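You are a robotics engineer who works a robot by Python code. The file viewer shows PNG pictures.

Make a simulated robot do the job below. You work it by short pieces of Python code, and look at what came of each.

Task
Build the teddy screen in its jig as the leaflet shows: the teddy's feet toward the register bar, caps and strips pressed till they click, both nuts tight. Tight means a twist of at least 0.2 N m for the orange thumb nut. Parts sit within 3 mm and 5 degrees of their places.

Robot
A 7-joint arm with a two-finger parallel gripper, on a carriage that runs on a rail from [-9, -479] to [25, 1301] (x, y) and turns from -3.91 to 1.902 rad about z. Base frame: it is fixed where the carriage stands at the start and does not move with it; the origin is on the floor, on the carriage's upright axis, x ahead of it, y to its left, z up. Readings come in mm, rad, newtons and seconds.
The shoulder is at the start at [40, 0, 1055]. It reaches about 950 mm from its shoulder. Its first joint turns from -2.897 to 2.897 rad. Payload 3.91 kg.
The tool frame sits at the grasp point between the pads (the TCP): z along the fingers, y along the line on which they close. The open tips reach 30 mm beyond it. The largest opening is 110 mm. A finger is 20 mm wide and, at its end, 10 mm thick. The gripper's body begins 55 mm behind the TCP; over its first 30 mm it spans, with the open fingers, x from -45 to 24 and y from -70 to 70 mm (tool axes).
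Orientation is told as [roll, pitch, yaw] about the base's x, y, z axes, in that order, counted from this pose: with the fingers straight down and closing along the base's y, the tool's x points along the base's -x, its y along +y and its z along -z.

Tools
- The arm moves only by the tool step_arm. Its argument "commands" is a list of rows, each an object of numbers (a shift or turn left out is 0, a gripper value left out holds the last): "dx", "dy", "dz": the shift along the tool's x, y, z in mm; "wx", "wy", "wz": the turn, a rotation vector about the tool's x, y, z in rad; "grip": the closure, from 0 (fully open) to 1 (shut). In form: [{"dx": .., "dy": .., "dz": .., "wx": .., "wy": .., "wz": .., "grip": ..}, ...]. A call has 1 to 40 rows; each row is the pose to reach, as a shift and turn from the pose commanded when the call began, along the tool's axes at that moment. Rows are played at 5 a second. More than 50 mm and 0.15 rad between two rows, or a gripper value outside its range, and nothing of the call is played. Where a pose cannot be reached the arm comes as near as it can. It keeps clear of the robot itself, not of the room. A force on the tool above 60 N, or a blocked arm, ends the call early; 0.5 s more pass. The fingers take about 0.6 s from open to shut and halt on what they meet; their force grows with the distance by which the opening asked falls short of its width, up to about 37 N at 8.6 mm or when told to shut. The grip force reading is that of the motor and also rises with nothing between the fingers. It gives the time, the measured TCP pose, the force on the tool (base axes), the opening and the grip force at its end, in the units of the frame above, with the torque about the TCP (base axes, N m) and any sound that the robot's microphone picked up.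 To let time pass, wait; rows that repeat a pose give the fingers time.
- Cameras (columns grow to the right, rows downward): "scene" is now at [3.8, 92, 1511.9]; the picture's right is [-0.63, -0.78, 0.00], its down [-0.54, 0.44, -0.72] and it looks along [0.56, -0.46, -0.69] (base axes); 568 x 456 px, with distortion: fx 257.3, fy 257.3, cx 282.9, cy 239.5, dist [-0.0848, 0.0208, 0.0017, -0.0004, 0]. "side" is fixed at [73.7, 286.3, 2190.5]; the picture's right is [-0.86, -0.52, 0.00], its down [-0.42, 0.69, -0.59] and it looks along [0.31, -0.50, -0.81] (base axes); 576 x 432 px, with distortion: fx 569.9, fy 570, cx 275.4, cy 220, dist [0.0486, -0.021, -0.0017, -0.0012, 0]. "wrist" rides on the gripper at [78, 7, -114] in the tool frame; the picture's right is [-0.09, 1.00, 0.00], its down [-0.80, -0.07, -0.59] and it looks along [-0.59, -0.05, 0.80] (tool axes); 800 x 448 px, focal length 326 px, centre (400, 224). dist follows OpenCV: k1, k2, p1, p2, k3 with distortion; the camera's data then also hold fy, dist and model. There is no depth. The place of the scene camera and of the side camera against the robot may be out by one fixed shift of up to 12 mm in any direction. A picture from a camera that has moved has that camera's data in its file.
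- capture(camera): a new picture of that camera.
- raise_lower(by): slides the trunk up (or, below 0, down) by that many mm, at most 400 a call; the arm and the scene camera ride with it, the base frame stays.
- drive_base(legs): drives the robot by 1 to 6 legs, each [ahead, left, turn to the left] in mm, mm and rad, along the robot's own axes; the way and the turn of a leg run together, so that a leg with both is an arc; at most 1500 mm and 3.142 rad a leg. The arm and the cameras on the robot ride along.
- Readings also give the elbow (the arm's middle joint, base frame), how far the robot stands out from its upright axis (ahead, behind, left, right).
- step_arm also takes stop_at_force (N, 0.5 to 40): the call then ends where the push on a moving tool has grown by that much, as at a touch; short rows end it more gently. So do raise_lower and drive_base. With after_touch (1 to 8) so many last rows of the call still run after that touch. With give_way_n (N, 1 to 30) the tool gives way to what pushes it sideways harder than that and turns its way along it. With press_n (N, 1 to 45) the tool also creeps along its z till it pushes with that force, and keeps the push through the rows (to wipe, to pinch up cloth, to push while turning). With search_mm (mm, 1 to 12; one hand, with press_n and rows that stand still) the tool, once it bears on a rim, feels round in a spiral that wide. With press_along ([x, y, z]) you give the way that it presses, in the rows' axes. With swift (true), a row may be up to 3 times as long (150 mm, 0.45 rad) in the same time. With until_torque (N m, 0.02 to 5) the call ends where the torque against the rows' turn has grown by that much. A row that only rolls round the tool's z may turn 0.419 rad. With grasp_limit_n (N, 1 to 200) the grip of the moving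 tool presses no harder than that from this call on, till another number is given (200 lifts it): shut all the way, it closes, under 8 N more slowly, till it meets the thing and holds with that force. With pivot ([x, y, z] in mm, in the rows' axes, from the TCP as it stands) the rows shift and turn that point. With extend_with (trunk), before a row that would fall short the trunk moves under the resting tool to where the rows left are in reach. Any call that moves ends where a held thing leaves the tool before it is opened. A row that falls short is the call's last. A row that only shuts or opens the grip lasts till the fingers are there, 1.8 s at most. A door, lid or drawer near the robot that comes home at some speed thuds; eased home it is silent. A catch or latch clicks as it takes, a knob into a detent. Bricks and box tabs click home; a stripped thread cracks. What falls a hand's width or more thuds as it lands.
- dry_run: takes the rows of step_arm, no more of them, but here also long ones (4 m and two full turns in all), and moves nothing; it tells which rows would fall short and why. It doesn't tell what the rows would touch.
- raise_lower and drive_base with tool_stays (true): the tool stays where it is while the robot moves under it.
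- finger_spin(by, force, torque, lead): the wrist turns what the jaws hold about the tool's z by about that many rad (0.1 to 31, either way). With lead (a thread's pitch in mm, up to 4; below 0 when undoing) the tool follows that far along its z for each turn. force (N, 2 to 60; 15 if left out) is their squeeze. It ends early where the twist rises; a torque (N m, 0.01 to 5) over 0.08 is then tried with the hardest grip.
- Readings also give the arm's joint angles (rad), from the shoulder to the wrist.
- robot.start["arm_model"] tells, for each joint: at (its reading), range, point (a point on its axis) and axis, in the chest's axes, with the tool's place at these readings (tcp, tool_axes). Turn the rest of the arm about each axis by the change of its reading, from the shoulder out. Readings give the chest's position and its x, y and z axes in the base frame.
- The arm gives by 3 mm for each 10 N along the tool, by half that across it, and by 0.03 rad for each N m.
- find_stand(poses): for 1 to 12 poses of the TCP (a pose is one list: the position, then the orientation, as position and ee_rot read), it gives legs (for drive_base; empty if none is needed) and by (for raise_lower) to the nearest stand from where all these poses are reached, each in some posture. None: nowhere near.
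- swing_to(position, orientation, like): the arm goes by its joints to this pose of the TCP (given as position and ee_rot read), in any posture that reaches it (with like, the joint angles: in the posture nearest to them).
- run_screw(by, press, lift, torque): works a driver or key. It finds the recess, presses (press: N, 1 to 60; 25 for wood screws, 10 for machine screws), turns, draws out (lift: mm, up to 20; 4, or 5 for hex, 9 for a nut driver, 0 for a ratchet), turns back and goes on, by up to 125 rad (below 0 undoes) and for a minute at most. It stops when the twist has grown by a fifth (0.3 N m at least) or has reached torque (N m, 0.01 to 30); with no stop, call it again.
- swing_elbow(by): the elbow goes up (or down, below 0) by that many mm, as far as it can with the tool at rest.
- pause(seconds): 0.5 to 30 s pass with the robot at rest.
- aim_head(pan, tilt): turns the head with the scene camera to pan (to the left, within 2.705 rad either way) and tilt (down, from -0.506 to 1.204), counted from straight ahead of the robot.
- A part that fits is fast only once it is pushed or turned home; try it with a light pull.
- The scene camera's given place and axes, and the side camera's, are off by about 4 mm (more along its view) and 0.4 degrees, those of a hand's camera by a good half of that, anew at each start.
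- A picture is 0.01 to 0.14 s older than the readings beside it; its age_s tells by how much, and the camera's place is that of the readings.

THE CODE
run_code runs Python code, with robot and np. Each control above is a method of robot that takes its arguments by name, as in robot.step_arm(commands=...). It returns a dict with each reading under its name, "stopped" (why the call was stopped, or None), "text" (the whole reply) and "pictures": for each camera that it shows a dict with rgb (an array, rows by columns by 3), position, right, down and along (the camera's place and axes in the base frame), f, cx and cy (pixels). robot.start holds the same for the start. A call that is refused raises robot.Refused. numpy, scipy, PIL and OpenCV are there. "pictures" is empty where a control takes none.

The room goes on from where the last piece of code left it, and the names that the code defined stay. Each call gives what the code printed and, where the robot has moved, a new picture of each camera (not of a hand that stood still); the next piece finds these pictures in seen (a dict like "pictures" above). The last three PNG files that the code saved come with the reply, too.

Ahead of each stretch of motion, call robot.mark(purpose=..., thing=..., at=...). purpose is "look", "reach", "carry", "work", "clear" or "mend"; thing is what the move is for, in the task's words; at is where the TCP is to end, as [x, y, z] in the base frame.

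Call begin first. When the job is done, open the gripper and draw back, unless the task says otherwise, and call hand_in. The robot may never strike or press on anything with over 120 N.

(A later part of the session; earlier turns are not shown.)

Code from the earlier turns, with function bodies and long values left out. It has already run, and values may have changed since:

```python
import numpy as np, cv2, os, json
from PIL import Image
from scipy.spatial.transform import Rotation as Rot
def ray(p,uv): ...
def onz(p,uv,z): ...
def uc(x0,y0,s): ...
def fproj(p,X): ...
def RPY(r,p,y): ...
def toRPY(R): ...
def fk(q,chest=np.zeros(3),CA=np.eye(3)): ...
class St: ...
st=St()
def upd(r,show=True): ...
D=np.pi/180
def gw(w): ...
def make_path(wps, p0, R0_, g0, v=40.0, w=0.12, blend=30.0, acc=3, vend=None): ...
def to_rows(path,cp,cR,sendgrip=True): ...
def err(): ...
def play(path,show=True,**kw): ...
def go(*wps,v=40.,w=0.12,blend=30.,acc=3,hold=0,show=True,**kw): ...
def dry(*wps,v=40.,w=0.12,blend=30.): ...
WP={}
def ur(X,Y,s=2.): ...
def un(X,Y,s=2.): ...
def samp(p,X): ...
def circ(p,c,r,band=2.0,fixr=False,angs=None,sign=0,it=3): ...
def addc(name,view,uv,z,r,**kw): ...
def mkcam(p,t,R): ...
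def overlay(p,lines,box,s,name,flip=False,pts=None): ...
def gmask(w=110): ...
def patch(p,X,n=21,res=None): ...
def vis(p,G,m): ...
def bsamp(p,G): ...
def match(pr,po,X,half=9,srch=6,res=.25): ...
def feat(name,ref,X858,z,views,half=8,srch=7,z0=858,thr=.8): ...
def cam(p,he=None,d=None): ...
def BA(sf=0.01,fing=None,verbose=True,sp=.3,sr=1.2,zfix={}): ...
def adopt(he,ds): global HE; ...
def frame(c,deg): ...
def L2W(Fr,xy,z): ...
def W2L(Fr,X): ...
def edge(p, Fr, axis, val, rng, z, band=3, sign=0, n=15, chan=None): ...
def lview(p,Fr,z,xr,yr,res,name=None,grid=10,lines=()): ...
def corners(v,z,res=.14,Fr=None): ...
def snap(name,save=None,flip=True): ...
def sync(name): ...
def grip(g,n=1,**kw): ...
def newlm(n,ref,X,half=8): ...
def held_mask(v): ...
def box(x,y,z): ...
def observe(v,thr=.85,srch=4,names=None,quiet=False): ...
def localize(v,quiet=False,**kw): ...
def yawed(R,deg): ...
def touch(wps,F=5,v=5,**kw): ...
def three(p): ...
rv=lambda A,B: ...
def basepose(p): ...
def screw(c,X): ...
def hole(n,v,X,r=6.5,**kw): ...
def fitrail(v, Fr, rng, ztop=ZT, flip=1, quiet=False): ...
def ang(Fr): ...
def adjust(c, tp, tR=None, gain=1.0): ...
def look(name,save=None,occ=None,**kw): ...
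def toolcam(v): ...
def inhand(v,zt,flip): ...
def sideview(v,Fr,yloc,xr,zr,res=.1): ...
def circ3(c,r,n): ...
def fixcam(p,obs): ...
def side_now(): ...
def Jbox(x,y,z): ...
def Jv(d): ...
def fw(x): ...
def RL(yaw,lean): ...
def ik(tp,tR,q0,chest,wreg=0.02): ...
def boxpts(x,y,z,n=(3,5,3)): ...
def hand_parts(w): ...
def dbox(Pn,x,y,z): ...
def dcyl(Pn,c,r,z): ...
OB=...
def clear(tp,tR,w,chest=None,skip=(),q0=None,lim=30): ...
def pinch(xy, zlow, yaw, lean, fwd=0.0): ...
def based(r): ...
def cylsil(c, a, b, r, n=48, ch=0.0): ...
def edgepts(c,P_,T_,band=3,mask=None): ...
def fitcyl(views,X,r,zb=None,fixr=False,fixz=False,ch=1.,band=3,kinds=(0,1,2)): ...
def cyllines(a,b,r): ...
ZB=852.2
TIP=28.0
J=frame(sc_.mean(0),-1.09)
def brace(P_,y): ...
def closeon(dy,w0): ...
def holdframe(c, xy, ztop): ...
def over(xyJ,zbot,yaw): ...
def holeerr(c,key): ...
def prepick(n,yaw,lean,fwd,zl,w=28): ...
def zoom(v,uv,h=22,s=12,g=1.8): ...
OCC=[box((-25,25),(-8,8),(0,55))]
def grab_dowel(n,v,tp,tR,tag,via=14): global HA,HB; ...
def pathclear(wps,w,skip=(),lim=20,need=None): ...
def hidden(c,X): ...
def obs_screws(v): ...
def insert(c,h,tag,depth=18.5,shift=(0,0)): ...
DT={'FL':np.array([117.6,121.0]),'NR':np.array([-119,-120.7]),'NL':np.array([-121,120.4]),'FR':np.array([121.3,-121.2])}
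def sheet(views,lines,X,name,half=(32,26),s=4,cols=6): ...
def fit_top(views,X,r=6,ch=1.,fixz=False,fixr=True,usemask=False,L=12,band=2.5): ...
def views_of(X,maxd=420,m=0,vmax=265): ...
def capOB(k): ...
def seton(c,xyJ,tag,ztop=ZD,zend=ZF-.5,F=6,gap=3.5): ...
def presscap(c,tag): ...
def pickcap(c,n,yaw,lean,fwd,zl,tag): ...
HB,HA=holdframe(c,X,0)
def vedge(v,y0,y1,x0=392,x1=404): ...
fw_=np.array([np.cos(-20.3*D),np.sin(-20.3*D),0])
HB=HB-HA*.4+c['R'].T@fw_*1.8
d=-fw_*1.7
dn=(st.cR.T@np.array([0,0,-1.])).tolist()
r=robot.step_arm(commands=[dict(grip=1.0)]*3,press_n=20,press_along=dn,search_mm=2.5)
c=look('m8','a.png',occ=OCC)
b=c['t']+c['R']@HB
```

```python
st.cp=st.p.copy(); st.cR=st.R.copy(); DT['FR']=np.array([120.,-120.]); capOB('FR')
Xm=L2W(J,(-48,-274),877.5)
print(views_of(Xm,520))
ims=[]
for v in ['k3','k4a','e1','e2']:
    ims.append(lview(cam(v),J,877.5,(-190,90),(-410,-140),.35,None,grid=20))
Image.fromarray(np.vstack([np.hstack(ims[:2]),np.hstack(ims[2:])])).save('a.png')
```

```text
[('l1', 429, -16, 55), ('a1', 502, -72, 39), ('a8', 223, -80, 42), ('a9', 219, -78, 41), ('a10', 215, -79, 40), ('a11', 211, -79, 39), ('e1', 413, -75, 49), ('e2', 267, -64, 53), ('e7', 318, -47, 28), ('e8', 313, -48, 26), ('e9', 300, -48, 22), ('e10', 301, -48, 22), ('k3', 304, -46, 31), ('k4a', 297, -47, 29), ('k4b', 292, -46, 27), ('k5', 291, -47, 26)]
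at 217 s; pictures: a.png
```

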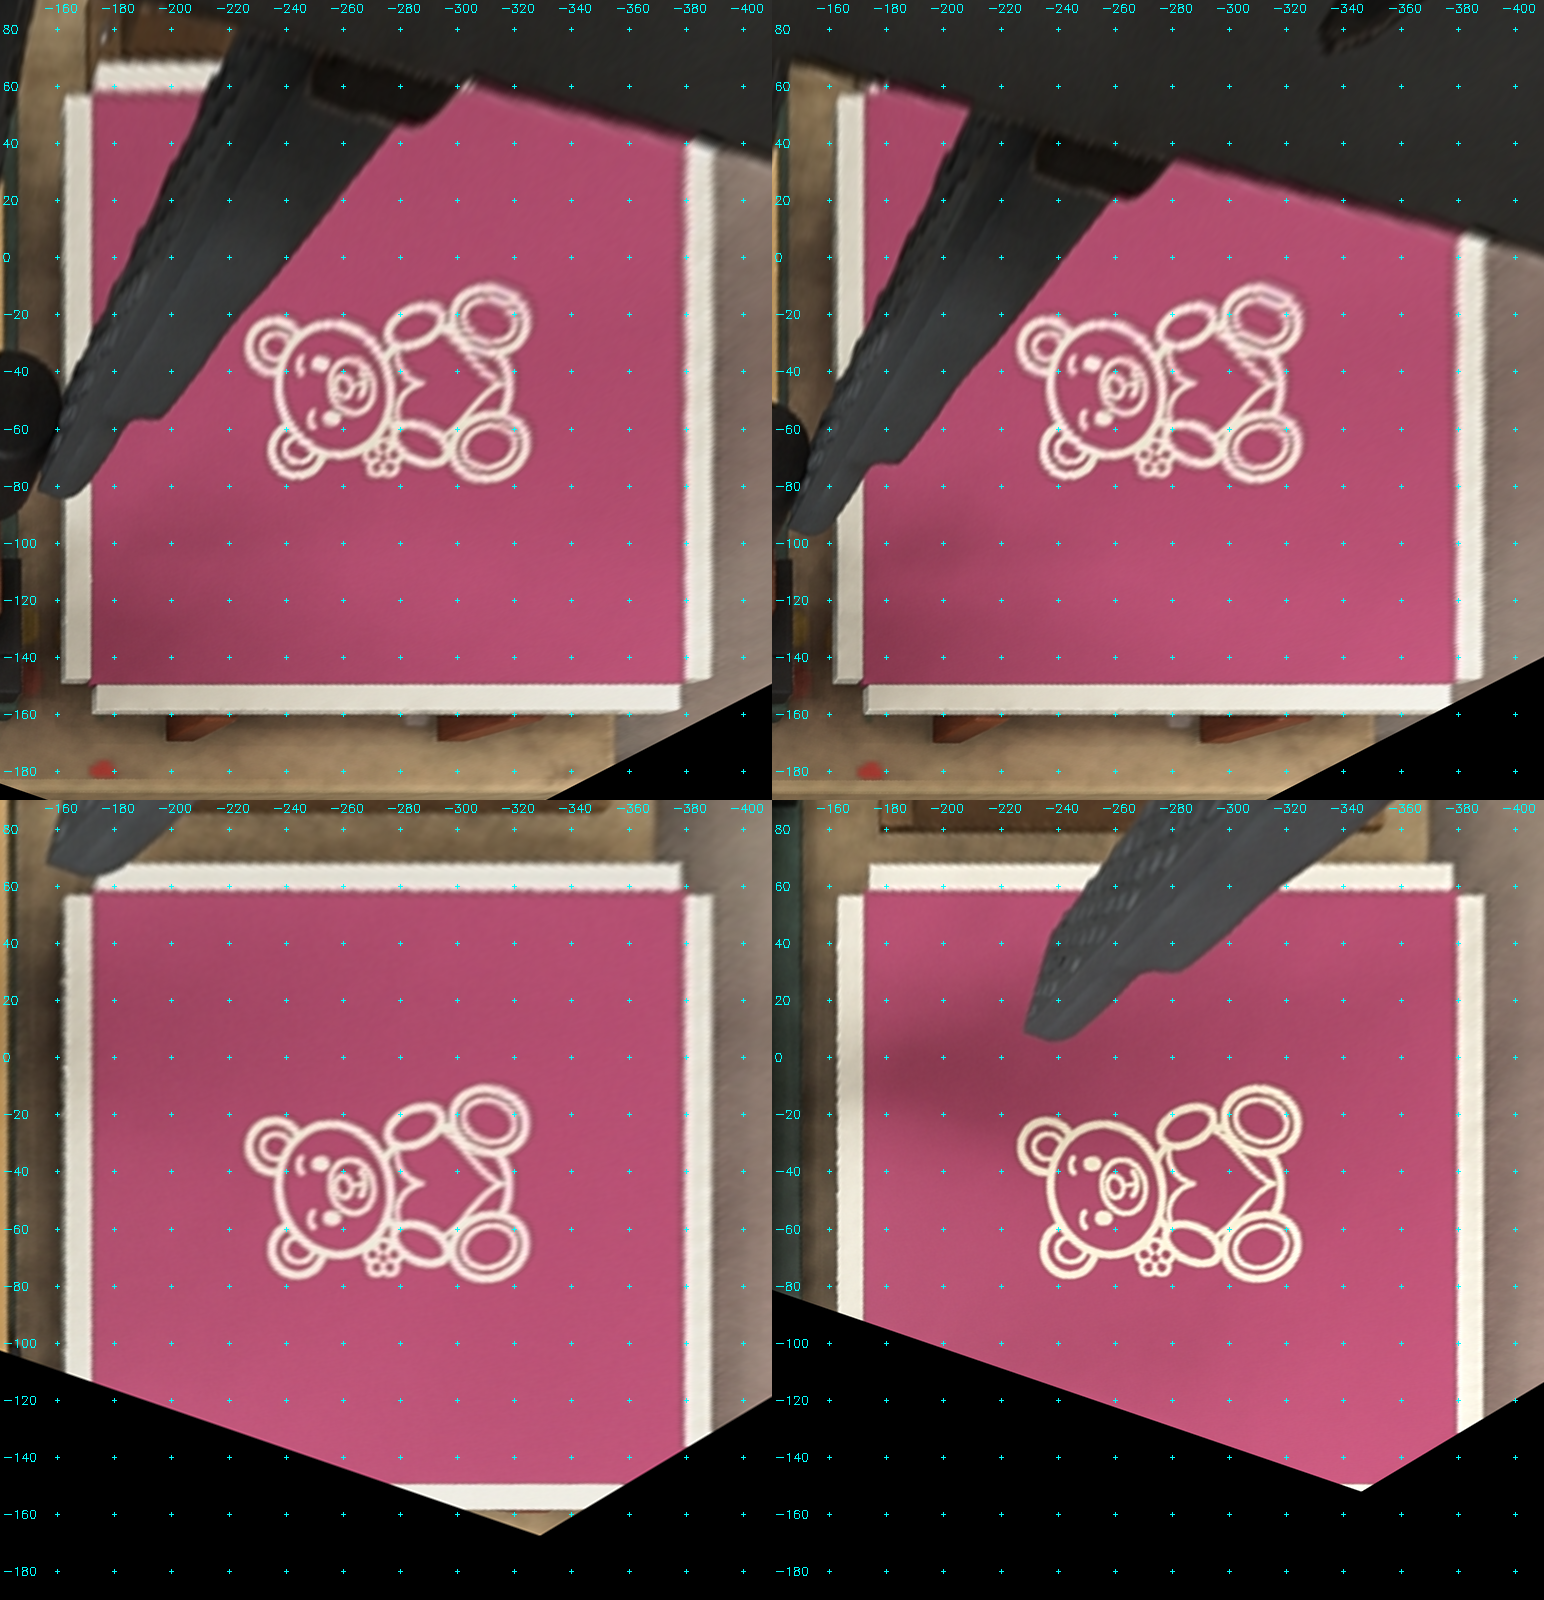

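```python
am=robot.start['arm_model']; print([ (j['range']) for j in am['joints']] if isinstance(am,dict) and 'joints' in am else am)
ZM=877.5
for v in ['e1','e2','k3','e7']:
    cc=cam(v)
    print(v,'left in',edge(cc,J,1,-171.8,(-110,-80) if v in('k3','e7') else (-80,40),ZM,band=2),'right in',edge(cc,J,1,-379.8,(-120,20),ZM,band=2),'right out',edge(cc,J,1,-388.8,(-120,20),ZM,band=2))
    if v in('e1','e2'): print('    far in',edge(cc,J,0,58.8,(-370,-330),ZM,band=2),'far out',edge(cc,J,0,67.8,(-370,-330),ZM,band=2),edge(cc,J,0,67.8,(-260,-200),ZM,band=2),'left out',edge(cc,J,1,-162.8,(-80,40),ZM,band=2))
    else: print('    near in',edge(cc,J,0,-149.2,(-360,-190),ZM,band=2))
overlay(cam('k3'),[],(0,50,330,200),5,'a.png',flip=True)
overlay(cam('m4'),[],(120,0,260,70),10,'b.png',flip=True);
```

```text
{'at': [0.64769, -0.06056, -0.77772, 1.91288, -0.04451, 1.27217, -1.41127], 'range': [[-2.86234, 2.86234], [-1.46608, 2.05949], [-2.56563, 2.56563], [0.03491, 2.56563], [-2.86234, 2.86234], [-2.00713, 2.00713], [-3.00197, 3.00197]], 'point': [[40.0, 0.0, -160.0], [40.0, 0.0, 0.0], [34.5, 4.2, 113.8], [27.1, -23.5, 380.9], [44.7, -143.4, 383.1], [81.8, -374.4, 311.1], [81.8, -374.4, 241.1]], 'axis': [[0.0, 0.0, -1.0], [0.6034, 0.7975, 0.0], [-0.0483, 0.0365, 0.9982], [0.9884, 0.1456, 0.0425], [0.1516, -0.9436, -0.2942], [0.9873, 0.1587, 0.0], [0.0, 0.0001, -1.0]], 'slides': [False, False, False, False, False, False, False], 'tcp': [81.8, -374.4, 106.1], 'tool_axes': [[-1.0, 0.0001, 0.0], [0.0001, 1.0, 0.0001], [0.0, 0.0001, -1.0]]}
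e1 left in (np.float64(-171.85), np.float64(-0.07), 0.05) right in (np.float64(-379.56), np.float64(-0.03), 0.08) right out (np.float64(-388.86), np.float64(-0.15), 0.06)
    far in (np.float64(58.59), np.float64(-0.39), 0.11) far out (np.float64(67.8), np.float64(0.07), 0.07) (np.float64(67.83), np.float64(-0.21), 0.07) left out (np.float64(-162.71), np.float64(0.04), 0.1)
e2 left in (np.float64(-171.74), np.float64(-0.04), 0.03) right in (np.float64(-379.7), np.float64(-0.05), 0.09) right out (np.float64(-388.84), np.float64(-0.11), 0.05)
    far in (np.float64(58.62), np.float64(0.11), 0.06) far out (np.float64(67.72), np.float64(0.1), 0.08) (np.float64(67.69), np.float64(-0.09), 0.08) left out (np.float64(-162.71), np.float64(0.04), 0.07)
k3 left in (np.float64(-171.67), np.float64(0.09), 0.04) right in (np.float64(-379.72), np.float64(0.06), 0.21) right out (np.float64(-389.18), np.float64(-0.28), 0.18)
    near in (np.float64(-149.51), np.float64(-0.07), 0.02)
e7 left in (np.float64(-171.67), np.float64(-0.14), 0.05) right in (np.float64(-379.89), np.float64(-0.15), 0.41) right out (np.float64(-389.19), np.float64(0.02), 0.34)
    near in (np.float64(-149.34), np.float64(-0.04), 0.03)
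at 217 s; pictures: a.png, b.png
```

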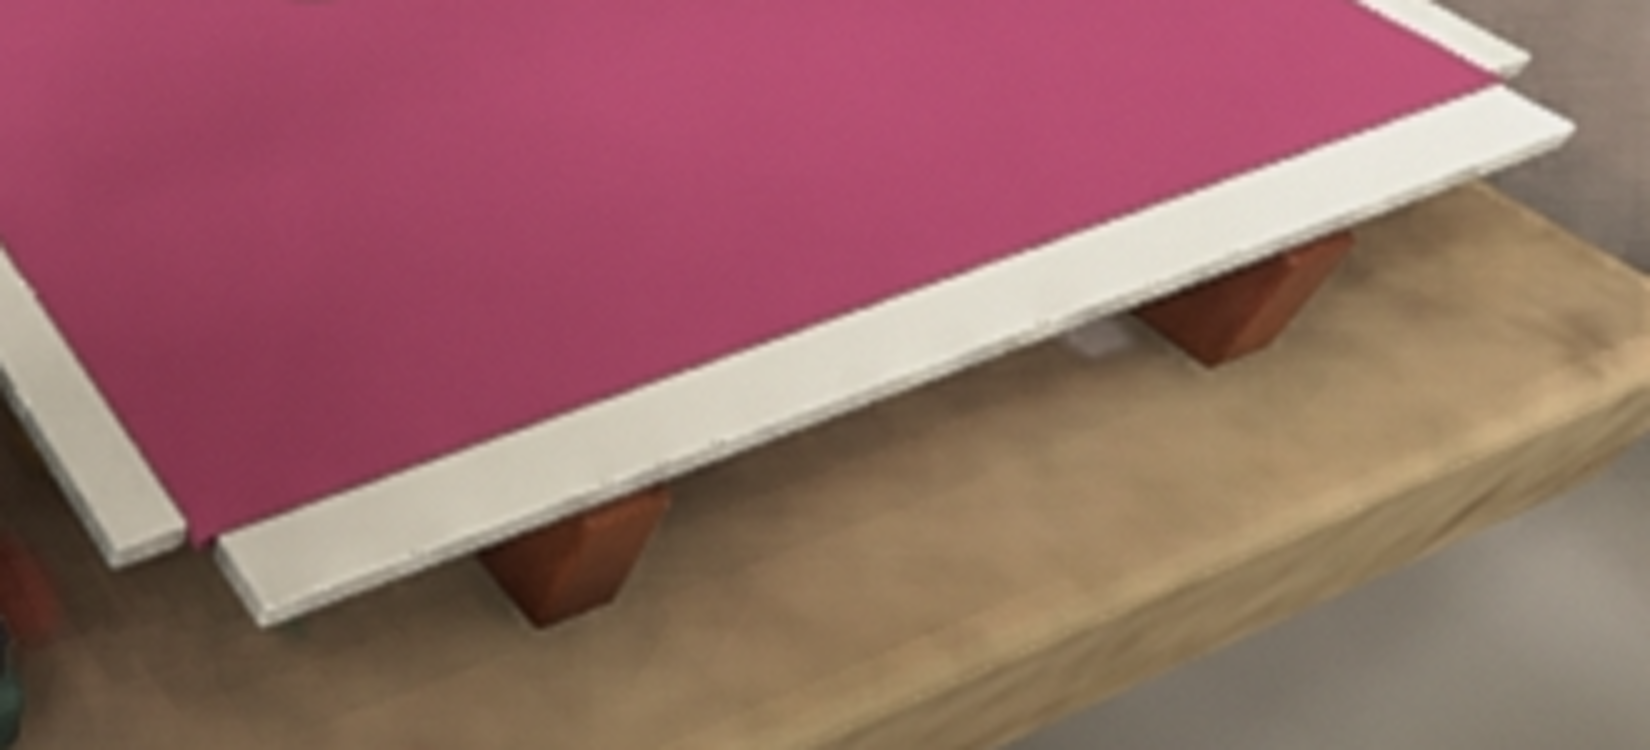

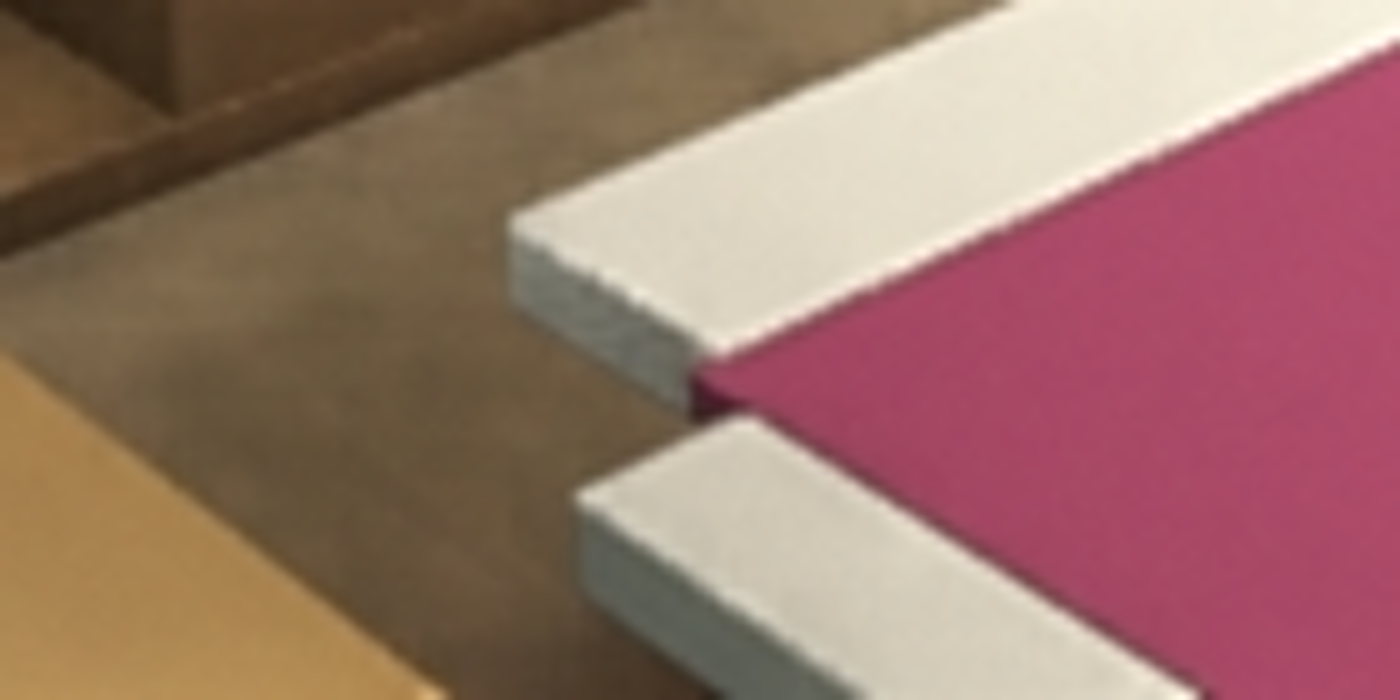

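```python
cc=cam('k3')
for X_,Y_ in [(540,628),(612,600),(1213,367),(1277,342)]:
    print('riser',W2L(J,onz(cc,np.array([[329.5-X_/5,199.5-Y_/5]]),ZB)[0]))
print('bench edge',edge(cc,J,0,-186,(-330,-200),ZB,band=6))
cc=cam('m4'); a=np.array([259.5-51.,69.5-22.0]); b_=np.array([259.5-51.2,69.5-29.8]); A=onz(cc,a[None],ZM)[0]; print('corner',W2L(J,A)); 
zs=np.arange(872,878,.05); print('bar bottom z',zs[np.argmin([np.linalg.norm(fproj(cc,[A[0],A[1],z])[0]-b_) for z in zs])])
# finger profile on the camera-side face (tool x=+10)
tc=toolcam('i3'); w=WP['i3']['w']
def onx(p,uv,x):
    v=ray(p,np.array(uv,float).reshape(-1,2)); t=(x-p['position'][0])/v[:,0]; return p['position']+v*t[:,None]
for X_,Y_ in [(712,560),(703,535),(698,510),(673,505),(660,450),(648,400),(633,355),(620,350),(750,565),(745,500),(712,360)]:
    q=onx(tc,ur(X_,Y_),10)[0]; print((X_,Y_),'y-w/2',round(q[1]-w/2,1),'z',round(q[2],1))
Rz90=Rot.from_rotvec([0,0,np.pi/2]).as_matrix()
def RH(yaw,pitch=0,roll=0): return RL(yaw,90-pitch)@Rot.from_rotvec([0,0,np.pi/2+roll*D]).as_matrix()
JA=ang(J); print(JA, RH(JA).round(3))
MC=np.array([-45.35,-275.75])
tpm=L2W(J,(MC[0]-113+15-TIP,MC[1]),877.3); prem=tpm-RH(JA)[:,2]*45
print(tpm,prem)
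r=dry((st.cp+[-4,0,45],None),(L2W(J,(-120,-220),990),RL(-10,70)@Rot.from_rotvec([0,0,.8]).as_matrix()),(prem+[0,0,40],RH(JA)),(prem,RH(JA)),(tpm,None))
print(robot.find_stand(poses=[list(prem)+list(toRPY(RH(JA))),list(tpm)+list(toRPY(RH(JA)))]))
```

```text
riser [-159.82 -215.72]
riser [-159.82 -226.22]
riser [-159.91 -325.87]
riser [-159.9  -337.97]
bench edge (np.float64(-180.79), np.float64(-0.03), 0.07)
corner [  66.23 -173.48]
bar bottom z 874.2999999999979
(712, 560) y-w/2 9.9 z 21.7
(703, 535) y-w/2 10.5 z 10.1
(698, 510) y-w/2 10.3 z 0.1
(673, 505) y-w/2 14.8 z -2.5
(660, 450) y-w/2 14.2 z -20.4
(648, 400) y-w/2 13.9 z -33.5
(633, 355) y-w/2 14.2 z -43.4
(620, 350) y-w/2 15.8 z -44.5
(750, 565) y-w/2 1.6 z 25.6
(745, 500) y-w/2 0.8 z -2.3
(712, 360) y-w/2 3.1 z -41.4
-1.0900000000000003 [[ 0.02  0.    1.  ]
 [ 1.    0.   -0.02]
 [-0.    1.   -0.  ]]
[ 324.07 -750.98  877.3 ] [ 279.08 -750.13  877.3 ]
20 would fall short: row 9, 10, 11, 12, 13, 14, 15, 16, 17, 18, 19, 20 (row 9: joint 4 at its end (1 is at the shoulder); short by 35.0 mm and 0.122 rad; another posture of the arm reaches the last pose; with extend_with the robot looks for a place from which the rows are in reach)
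{'stopped': None, 'text': 'legs: []\nby: 0.0', 'legs': [], 'by': 0.0, 'pictures': {}}
at 217 s; pictures: scene, wrist, side
```

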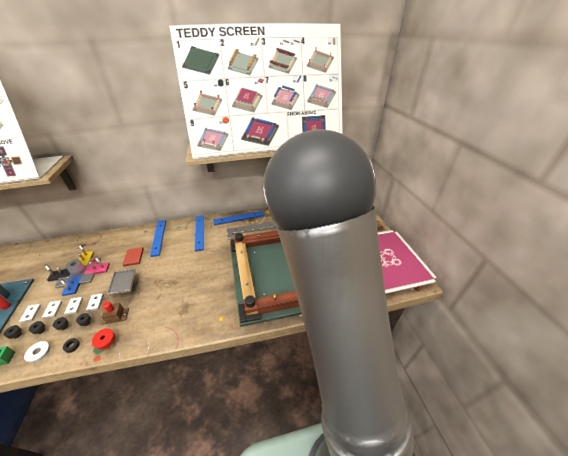

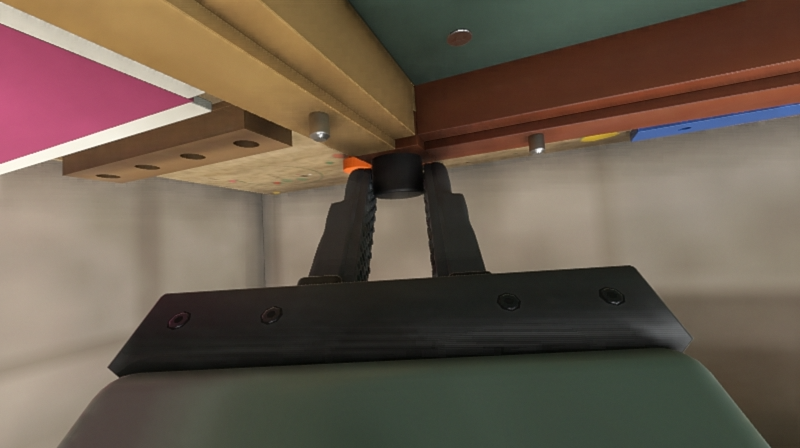

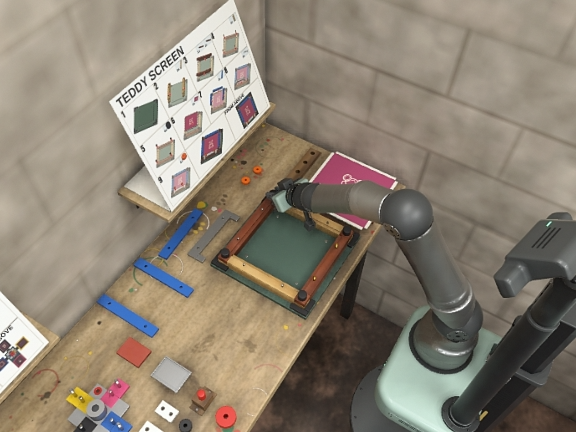

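```python
RNG=np.array(am['range'])
OV=17.
def simq(wps,p0,R0,q,ch,every=4,w=14,skip=(),verbose=True):
    path=make_path(wps,p0,R0,0); worst={}; Q=[]
    for i,(p_,R_,g_) in enumerate(path):
        q,e=ik(p_,R_,q,ch); Q.append(q)
        res,info=clear(p_,R_,w,ch,skip,q0=q,lim=25)
        for d,k,o in res: worst[(k,o)]=min(worst.get((k,o),99),d)
        if verbose and (i%every==0 or i==len(path)-1): print(i,p_.round(),q.round(2),round(e,1),'elb',fk(q,ch)[2][3].round())
    Q=np.array(Q); print(' margin',np.minimum(Q-RNG[:,0],RNG[:,1]-Q).min(0).round(2),sorted((d,k) for k,d in worst.items())[:6]); return q
tpm=L2W(J,(MC[0]-113+OV-TIP,MC[1]),876.5); prem=L2W(J,(MC[0]-113-28-TIP,MC[1]),877)
def Rmid(yaw,lean,roll): return RL(yaw,lean)@Rot.from_rotvec([0,0,roll*D]).as_matrix()
W1=[(L2W(J,(-80,-230),1000),Rmid(-10,72,55)),(prem+[0,0,85],RH(JA,2)),(prem,RH(JA)),(tpm,None)]
TH=9.
def meshpose(th,x=0,yfar=-113.,zfar=889.5,yaw=0):
    R=RH(JA-90+yaw,th); far=np.array([0,-1.5,TIP-OV+226]); return L2W(J,(x,yfar),zfar)-R@far,R
tpp,Rpp=meshpose(TH)
print(W2L(J,tpp),tpp[2])
W2=[(tpm+[0,4,70],None),(L2W(J,(-165,-130),1005),RH(JA-8,3)),(L2W(J,(-115,40),1008),RH(JA-50,7)),(tpp+[0,5,70],Rpp),(tpp,Rpp)]
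for yb,zt in [(-250,955),(-200,955),(-300,955)]:
    ch=np.array([-4,yb,zt]); print('--',yb,zt)
    q=np.array(st.r['joint angles']); p0=st.cp+[-5,0,55]
    for s in np.linspace(0,1,8): q,e=ik(p0,st.cR,q,np.array([-9,-475,955])*(1-s)+ch*s)
    q=simq(W1,p0,st.cR,q,ch,verbose=yb==-250); q=simq(W2,tpm,RH(JA),q,ch,skip=('mesh',),verbose=yb==-250)
    q=simq([(tpp+[0,0,0],RH(JA-90,50))],tpp,Rpp,q,ch,skip=('mesh',),verbose=yb==-250)
```

```text
[ -0.   120.85] 928.0565007254274
-- -250 955
0 [ 592. -599.  978.] [ 1.09  0.48  0.6   1.77 -0.06  0.11 -0.24] 0.0 elb [ 148. -421. 1277.]
4 [ 511. -649.  988.] [ 1.74  0.68  1.17  1.9   0.3   0.06 -0.56] 0.0 elb [  28. -502. 1242.]
8 [ 424. -701.  998.] [ 2.1   0.98  1.43  1.96  0.44  0.09 -0.6 ] 0.0 elb [ -93. -544. 1162.]
12 [ 331. -734.  976.] [ 2.3   1.21  1.43  1.93  0.52  0.39 -0.51] 0.0 elb [-175. -541. 1084.]
16 [ 282. -750.  890.] [ 2.37  1.5   1.35  1.86  0.4   0.54 -0.46] 0.0 elb [-210. -542.  974.]
19 [ 326. -751.  876.] [ 2.27  1.55  1.35  1.83  0.41  0.47 -0.49] 0.0 elb [-181. -564.  955.]
 margin [0.49 0.51 1.12 0.6  2.34 1.46 2.4 ] [(1, ('fing', 'bench')), (4, ('fing', 'mesh'))]
0 [ 326. -750.  890.] [ 2.28  1.52  1.36  1.84  0.43  0.46 -0.49] 0.0 elb [-182. -563.  966.]
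4 [ 330. -666.  980.] [ 2.4   1.4   1.56  2.19  0.7   0.14 -0.57] 0.0 elb [-215. -530. 1020.]
8 [ 353. -541. 1006.] [ 0.78  0.08 -0.24  2.57  2.43  1.09 -1.22] 27.9 elb [  76. -303. 1331.]
12 [ 392. -436. 1007.] [ 1.97 -1.37  1.29  2.57  2.5   0.47  0.25] 33.0 elb [ 212.   78. 1041.]
16 [ 469. -377. 1001.] [ 1.88 -1.2   1.56  2.18  2.76 -0.49  0.16] 0.0 elb [ 180.   76. 1093.]
20 [ 503. -357.  938.] [ 2.03 -1.26  1.76  1.94  2.86 -0.81  0.24] 0.0 elb [ 231.   60. 1063.]
21 [ 503. -358.  928.] [ 2.04 -1.27  1.78  1.94  2.86 -0.81  0.26] 0.0 elb [ 233.   60. 1059.]
 margin [0.41 0.   0.78 0.   0.   0.75 1.21] [(9, ('fing', 'frame')), (14, ('fing', 'bench')), (17, ('body', 'bench'))]
0 [ 503. -358.  928.] [ 2.04 -1.24  1.79  1.94  2.86 -0.81  0.26] 0.0 elb [ 233.   56. 1072.]
4 [ 503. -358.  928.] [ 2.14 -0.84  1.94  1.94  2.86 -0.82  0.17] 0.0 elb [ 224.  -23. 1198.]
8 [ 503. -358.  928.] [ 2.31 -0.59  2.13  1.92  2.86 -0.86  0.12] 0.0 elb [ 213. -105. 1260.]
 margin [0.55 0.23 0.43 0.62 0.   1.15 2.75] [(1, ('fing', 'frame')), (20, ('body', 'bench'))]
-- -200 955
 margin [0.67 0.76 1.42 0.77 1.8  1.19 1.89] [(1, ('fing', 'bench')), (4, ('fing', 'mesh'))]
 margin [0.57 0.76 0.8  0.   0.   0.99 1.46] [(9, ('fing', 'frame')), (14, ('fing', 'bench')), (17, ('body', 'bench'))]
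 margin [1.85 0.8  1.19 0.6  0.   1.22 2.77] [(1, ('fing', 'frame')), (20, ('body', 'bench'))]
-- -300 955
 margin [0.39 0.31 0.98 0.45 2.65 1.6  2.93] [(1, ('fing', 'bench')), (4, ('fing', 'mesh'))]
 margin [0.4  0.   0.32 0.   0.88 0.42 1.91] [(9, ('fing', 'frame')), (14, ('fing', 'bench')), (17, ('body', 'bench'))]
 margin [2.42 1.42 2.38 0.66 0.44 0.51 2.05] [(1, ('fing', 'frame')), (20, ('body', 'bench'))]
at 217 s; pictures: none, as the robot has not moved
```

```python
robot.mark(purpose='clear',thing='black cap',at=(st.p+[-25,0,60]).round(1).tolist())
play([(st.cp+[0,0,.5],st.cR,gw(36))],show=False)
wps=[(st.cp+[-4,0,36],None,gw(36)),(st.cp+[-28,-8,62],None,gw(30))]
go(*wps,v=30,acc=2)
c=look('n0','a.png',occ=OCC)
robot.mark(purpose='reach',thing='mesh',at=tpm.round(1).tolist())
r=robot.drive_base(legs=[[4,223,0]],tool_stays=True); upd(r); print(r['text'][-300:], r['chest position'], r['joint angles'], r['elbow'], st.cp)
```

```text
t 218.9 p [575.6, -604.0, 982.0] rpy [-0.002, -0.869, -0.348] F [-0.9, -0.9, -0.8] T [-0.03, 0.01, 0.02] w 30.4 ff 0.0 stop None
    joints allow a turn about the tool's z of : [5.585, -5.934]
   meas-cmd [-0.2 -1.  -2.3] [0.0, 0.0, -0.0] q [-0.372, 0.225, -0.621, 2.094, -0.466, 0.0, 0.635] elbow [149.6, -457.7, 1317.1] chest [-9.5, -474.8, 954.3]
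  snap n0 [ 575.68 -603.22  982.3 ] [ -0.06 -49.82 -19.91] -cmd [-0.12 -0.22 -2.  ] [ 0.4 -0.6  1.3]
  loc n0 5 [ 576.61 -604.    983.  ] [ -0.08 -49.93 -19.94] d [ 0.93 -0.78  0.7  -0.82 -1.76 -0.71] -cmd [ 0.81 -1.   -1.3 ]
t 223.9 p [575.8, -602.8, 982.6] rpy [-0.002, -0.869, -0.351] F [0.3, -0.1, 0.3] T [-0.01, 0.01, 0.01] w 30.4 ff 0.0 stop None
1.7, -435.7, 1277.8]
trunk travel left (down, up): [-400.0, 190.0]
robot x, y, heading: [-3.2, -250.0, -0.005]
stands out: [617.0, 209.0, 1763.0, 440.0]
chest position: [-4.4, -250.1, 956.3]
chest axes: [[1.0, -0.0026, 0.0], [0.0026, 1.0, 0.0001], [0.0, -0.0001, 1.0]]
head pan, tilt: [-0.248, 0.721] [-4.4, -250.1, 956.3] [1.241, 0.492, 0.768, 1.801, -0.585, 0.143, 0.206] [121.7, -435.7, 1277.8] [ 575.8 -603.   984.3]
at 224 s; pictures: scene, wrist, side, a.png
```

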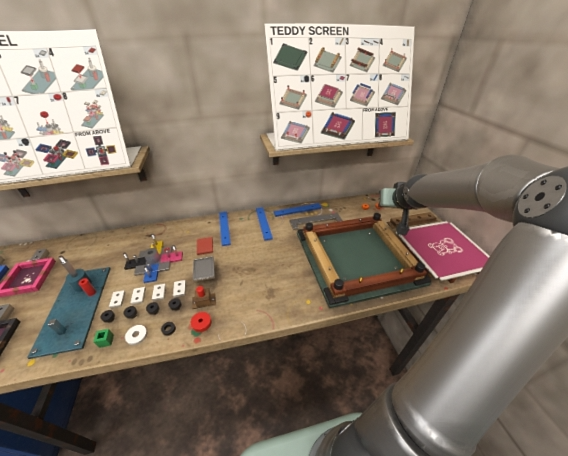

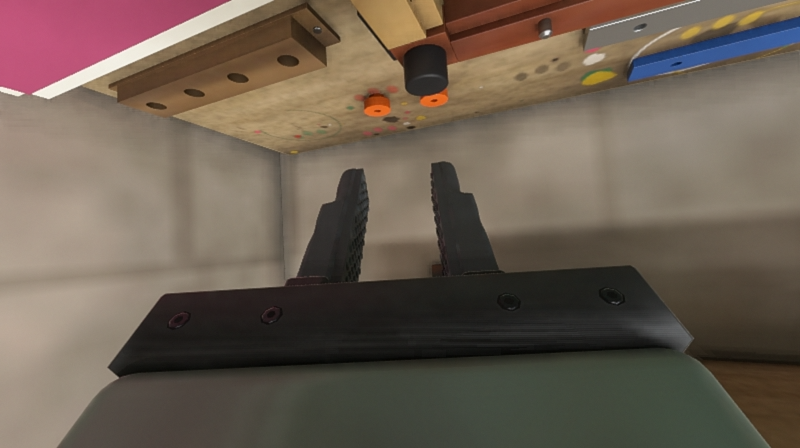

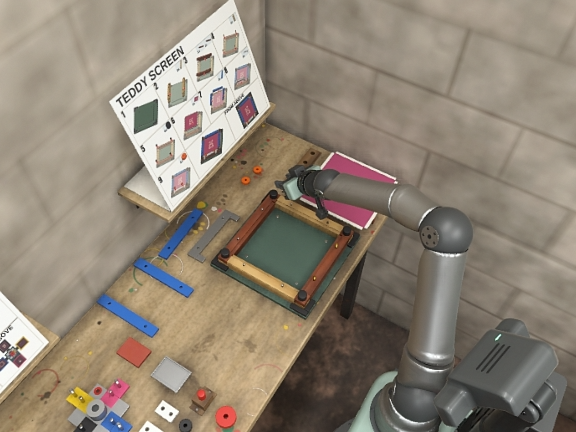

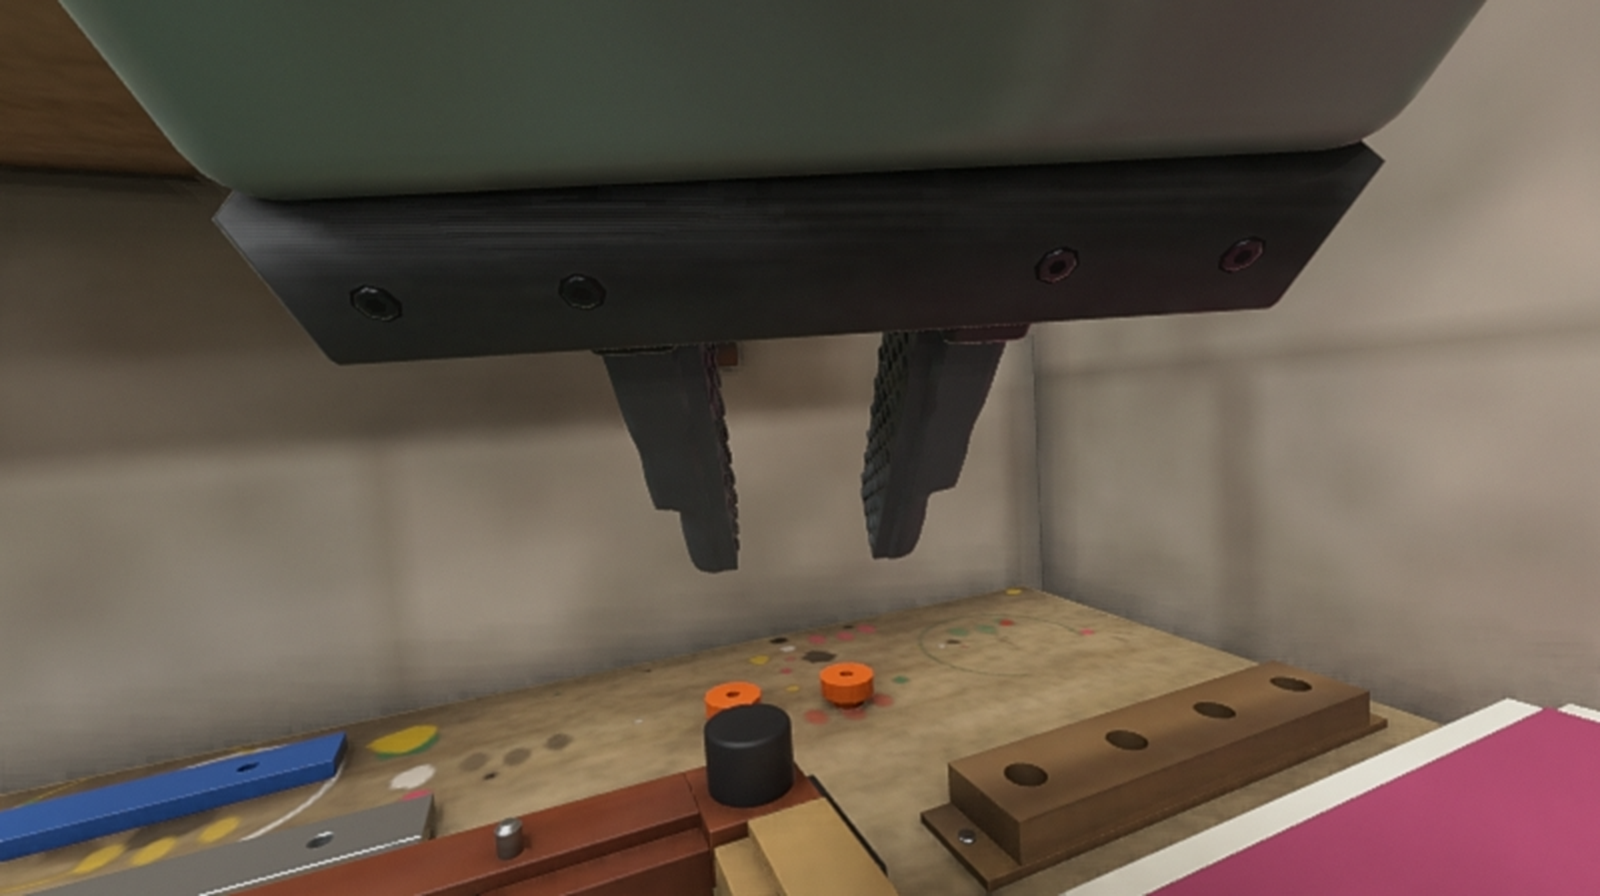

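```python
st.cp=st.p.copy()+[0,0,.8]; st.cR=st.R.copy()
c=look('n1',occ=OCC)
W1=[(L2W(J,(-80,-230),1000),Rmid(-10,72,55)),(prem+[0,0,85],RH(JA,2)),(prem,RH(JA))]
def carrypath(tp0,tp1,R1,zc=1000):
    w0=tp0-RH(JA)[:,2]*205; w1=tp1-R1[:,2]*205; out=[]
    for s,yw,z in [(.06,0,zc-50),(.2,-10,zc-3),(.4,-32,zc+4),(.6,-54,zc+6),(.8,-75,zc+4),(.98,-89,zc-4)]:
        R=RH(JA+yw,TH*min(1,abs(yw)/80)); p=w0+(w1-w0)*s+R[:,2]*205; p[2]=z; out.append((p,R))
    return out
CP=carrypath(tpm,tpp,Rpp)
def meshpts(p,R):
    P_=boxpts((-113,113),(-1.5,1.5),(TIP-OV,TIP-OV+226),(9,2,9)); return P_@R.T+p
def meshclear(wps,p0,R0,skip=('mesh',)):
    worst={}
    for p_,R_,g_ in make_path(wps,p0,R0,0):
        P_=meshpts(p_,R_); Pl=np.c_[W2L(J,P_),P_[:,2]]
        for o,fn in OB.items():
            if o not in skip: worst[o]=min(worst.get(o,999),round(float(fn(Pl).min())))
    print(sorted((d,o) for o,d in worst.items())[:8])
W2=[(tpm+[0,2,25],None)]+CP+[(tpp+[0,4,30],Rpp)]
meshclear(W2,tpm,RH(JA))
for p_,R_ in CP: print(W2L(J,p_).round(),p_[2])
r=dry(*W1,(tpm,None),*W2,(tpp,Rpp),(tpp+[0,0,8],RH(JA-90,50)))
q=np.array(st.r['joint angles']); ch=np.array(st.r['chest position'])
q=simq(W1+[(tpm,None)],st.cp,st.cR,q,ch); q=simq(W2,tpm,RH(JA),q,ch,skip=('mesh',))
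```

```text
snap n1 [ 575.38 -603.57  982.96] [ -0.09 -49.79 -20.1 ] -cmd [-0.42 -0.77 -0.44] [ 0.2 -0.1  0.5]
  loc n1 6 [ 576.09 -603.84  983.47] [ -0.12 -49.88 -20.07] d [ 0.71 -0.27  0.51 -0.78 -1.34  0.13] -cmd [ 0.29 -1.04  0.07]
[(9, 'dFR'), (9, 'dNR'), (16, 'studs'), (18, 'blocks'), (19, 'steel'), (24, 'frame'), (24, 'jig'), (29, 'right')]
[-147. -240.] 950.0
[ -98. -192.] 997.0
[ -51. -145.] 1004.0
[-30. -81.] 1006.0
[-22.   8.] 1004.0
[ -4. 109.] 996.0
40 would fall short: row 24 (row 24: joint 5 at its end (1 is at the shoulder); short by 6.0 mm and 0.035 rad; another posture of the arm reaches the last pose; with extend_with the robot looks for a place from which the rows are in reach)
0 [ 569. -607.  984.] [ 1.29  0.5   0.8   1.81 -0.53  0.13  0.17] 0.0 elb [ 119. -439. 1278.]
4 [ 499. -653.  991.] [ 1.8   0.71  1.24  1.91 -0.22  0.07 -0.07] 0.0 elb [  11. -509. 1236.]
8 [ 423. -702.  998.] [ 2.11  1.02  1.46  1.96 -0.09  0.08 -0.09] 0.0 elb [ -99. -550. 1150.]
12 [ 331. -734.  976.] [ 2.31  1.36  1.54  1.93  0.04  0.35 -0.11] 0.0 elb [-188. -549. 1036.]
16 [ 282. -750.  890.] [ 2.39  1.66  1.48  1.86 -0.02  0.5  -0.12] 0.0 elb [-216. -535.  918.]
19 [ 326. -751.  876.] [ 2.3   1.7   1.48  1.83 -0.03  0.44 -0.14] 0.0 elb [-186. -557.  903.]
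 margin [0.47 0.36 1.03 0.6  2.33 1.5  2.84] [(1, ('fing', 'bench')), (4, ('fing', 'mesh'))]
0 [ 326. -750.  890.] [ 2.3   1.68  1.49  1.84 -0.01  0.43 -0.13] 0.0 elb [-187. -557.  914.]
4 [ 392. -675.  989.] [ 2.23  1.48  1.61  2.14  0.15 -0.08 -0.05] 0.0 elb [-165. -573.  993.]
8 [ 449. -612. 1004.] [ 1.93  1.32  1.65  2.36  0.24 -1.06  0.1 ] 0.0 elb [ -58. -607. 1053.]
12 [ 473. -524. 1005.] [ 1.41  1.24  1.64  2.32  0.5  -1.97  0.25] 0.0 elb [ 130. -597. 1084.]
16 [ 495. -388.  997.] [ 0.64  0.69  1.    2.01  1.45 -2.01  0.9 ] 0.0 elb [ 261. -377. 1237.]
19 [ 503. -354.  958.] [ 0.42  0.74  0.82  1.93  1.58 -2.01  1.01] 0.0 elb [ 298. -338. 1219.]
 margin [0.57 0.38 0.91 0.19 1.29 0.   1.99] [(15, ('fing', 'bench')), (25, ('body', 'dNR'))]
at 224 s; pictures: scene, wrist, side
```

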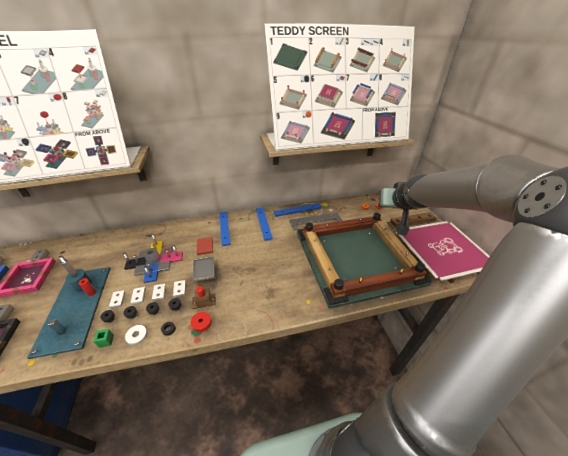

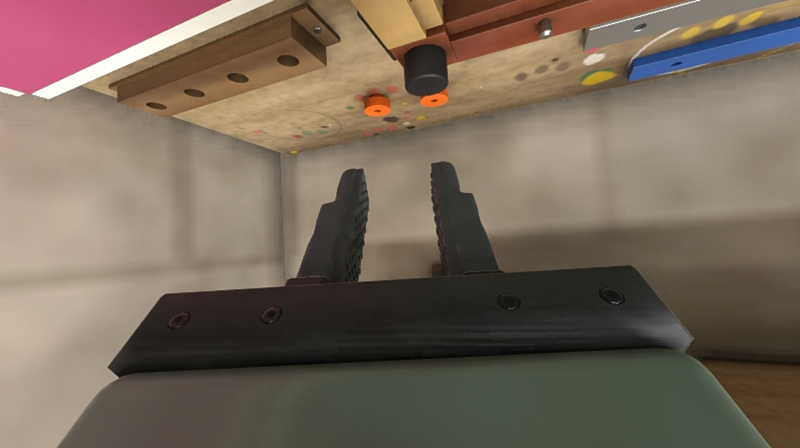

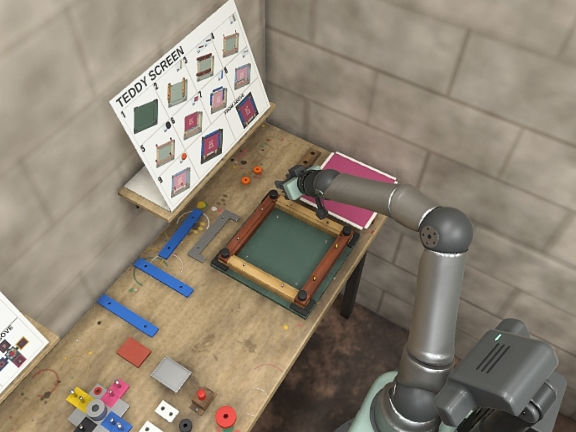

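```python
tail=[(tpm,None)]+W2+[(tpp,Rpp),(tpp+[0,0,8],RH(JA-90,50))]
cands={
 'A':[(L2W(J,(30,-150),1003),Rmid(-22,72,20)),(L2W(J,(-90,-235),1003),Rmid(-22,88,65)),(prem+[0,0,85],RH(JA-4,0)),(prem,RH(JA))],
 'B':[(L2W(J,(40,-145),1003),Rmid(-28,75,10)),(L2W(J,(-90,-235),1003),Rmid(-28,90,65)),(prem+[0,0,85],RH(JA-6,0)),(prem,RH(JA))],
 'C':[(L2W(J,(20,-160),1003),Rmid(-18,78,20)),(L2W(J,(-90,-235),1003),Rmid(-10,90,65)),(prem+[0,0,85],RH(JA,0)),(prem,RH(JA))],
}
for k,W in cands.items():
    print(k); r=dry(*W,*tail)
    q=np.array(st.r['joint angles']); q=simq(W+[(tpm,None)],st.cp,st.cR,q,ch,every=6); q=simq(W2,tpm,RH(JA),q,ch,skip=('mesh',),every=6)
```

```text
A
40 every row is in reach
0 [ 572. -605.  985.] [ 1.25  0.48  0.76  1.82 -0.58  0.1   0.22] 0.0 elb [ 123. -433. 1280.]
6 [ 503. -646. 1003.] [ 1.53  0.46  0.8   2.07 -0.6  -0.52  0.61] 0.0 elb [  72. -442. 1285.]
12 [ 397. -714.  999.] [ 1.85  0.6   0.84  2.12 -0.95 -0.83  1.34] 0.0 elb [  -3. -483. 1257.]
18 [ 282. -750.  891.] [ 2.08  1.    0.79  1.87 -1.86 -0.99  2.09] 0.0 elb [-105. -554. 1140.]
21 [ 326. -751.  876.] [ 1.99  1.05  0.79  1.83 -1.81 -0.94  2.05] 0.0 elb [ -80. -574. 1123.]
 margin [0.77 1.01 1.72 0.45 1.   1.   0.88] [(1, ('fing', 'bench')), (4, ('fing', 'mesh'))]
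0 [ 326. -750.  890.] [ 1.99  1.02  0.79  1.84 -1.8  -0.95  2.07] 0.0 elb [ -78. -568. 1134.]
6 [ 424. -644. 1001.] [ 1.74  0.47  0.84  2.28 -0.67 -0.91  1.6 ] 0.0 elb [  31. -447. 1284.]
12 [ 473. -524. 1005.] [ 1.02  0.37  0.85  2.32  0.94 -1.31  0.95] 0.0 elb [ 144. -372. 1302.]
18 [ 502. -358.  967.] [ 0.45  0.72  0.84  1.94  1.57 -2.01  0.99] 0.0 elb [ 292. -341. 1225.]
19 [ 503. -354.  958.] [ 0.42  0.74  0.82  1.93  1.58 -2.01  1.01] 0.0 elb [ 298. -338. 1219.]
 margin [0.87 1.04 1.7  0.19 1.06 0.   0.93] [(15, ('fing', 'bench')), (25, ('body', 'dNR'))]
B
40 every row is in reach
0 [ 573. -604.  985.] [ 1.23  0.47  0.74  1.83 -0.61  0.08  0.25] 0.0 elb [ 126. -429. 1282.]
6 [ 515. -640. 1003.] [ 1.3   0.41  0.6   2.1  -0.35 -0.63  0.34] 0.0 elb [ 105. -417. 1293.]
12 [ 424. -700. 1003.] [ 1.59  0.48  0.64  2.16 -0.66 -0.91  1.11] 0.0 elb [  54. -453. 1279.]
18 [ 289. -748.  958.] [ 1.95  0.72  0.62  1.97 -1.56 -1.12  2.07] 0.0 elb [ -46. -511. 1223.]
23 [ 326. -751.  876.] [ 1.86  0.96  0.6   1.83 -1.69 -1.09  2.02] 0.0 elb [ -38. -571. 1150.]
 margin [0.9  1.1  1.83 0.39 1.13 0.87 0.93] [(1, ('fing', 'bench')), (4, ('fing', 'mesh')), (24, ('cam', 'studs'))]
0 [ 326. -750.  890.] [ 1.86  0.92  0.61  1.84 -1.68 -1.1   2.04] 0.0 elb [ -37. -565. 1160.]
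6 [ 424. -644. 1001.] [ 1.58  0.41  0.65  2.28 -0.69 -0.97  1.7 ] 0.0 elb [  57. -429. 1293.]
12 [ 473. -524. 1005.] [ 0.86  0.32  0.67  2.32  0.96 -1.25  0.99] 0.0 elb [ 149. -347. 1308.]
18 [ 502. -358.  967.] [ 0.34  0.66  0.69  1.94  1.63 -1.91  0.99] 0.0 elb [ 284. -312. 1239.]
19 [ 503. -354.  958.] [ 0.33  0.68  0.68  1.93  1.63 -1.92  1.01] 0.0 elb [ 292. -312. 1233.]
 margin [1.   1.13 1.88 0.19 1.18 0.09 0.95] [(15, ('fing', 'bench')), (25, ('body', 'dNR'))]
C
40 every row is in reach
0 [ 572. -605.  985.] [ 1.27  0.49  0.78  1.82 -0.57  0.09  0.2 ] 0.0 elb [ 122. -435. 1279.]
6 [ 504. -648. 1003.] [ 1.61  0.55  0.89  2.06 -0.74 -0.58  0.56] 0.0 elb [  56. -470. 1268.]
12 [ 408. -709. 1001.] [ 1.91  0.71  0.92  2.02 -1.28 -0.81  1.47] 0.0 elb [ -25. -511. 1229.]
18 [ 282. -750.  890.] [ 2.13  1.04  0.85  1.86 -1.93 -0.94  2.13] 0.0 elb [-120. -555. 1126.]
21 [ 326. -751.  876.] [ 2.04  1.09  0.86  1.83 -1.87 -0.88  2.07] 0.0 elb [ -95. -574. 1110.]
 margin [0.73 0.97 1.64 0.51 0.93 1.02 0.8 ] [(1, ('fing', 'bench')), (4, ('fing', 'mesh'))]
0 [ 326. -750.  890.] [ 2.04  1.06  0.86  1.84 -1.85 -0.89  2.09] 0.0 elb [ -94. -569. 1121.]
6 [ 424. -644. 1001.] [ 1.8   0.5   0.91  2.28 -0.66 -0.88  1.56] 0.0 elb [  19. -455. 1278.]
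12 [ 473. -524. 1005.] [ 1.07  0.39  0.92  2.32  0.94 -1.34  0.93] 0.0 elb [ 142. -383. 1298.]
18 [ 502. -358.  967.] [ 0.45  0.72  0.84  1.94  1.57 -2.01  0.99] 0.0 elb [ 292. -341. 1225.]
19 [ 503. -354.  958.] [ 0.42  0.74  0.82  1.93  1.58 -2.01  1.01] 0.0 elb [ 298. -338. 1219.]
 margin [0.82 1.   1.64 0.19 1.01 0.   0.91] [(15, ('fing', 'bench')), (25, ('body', 'dNR'))]
at 224 s; pictures: scene, wrist, side
```

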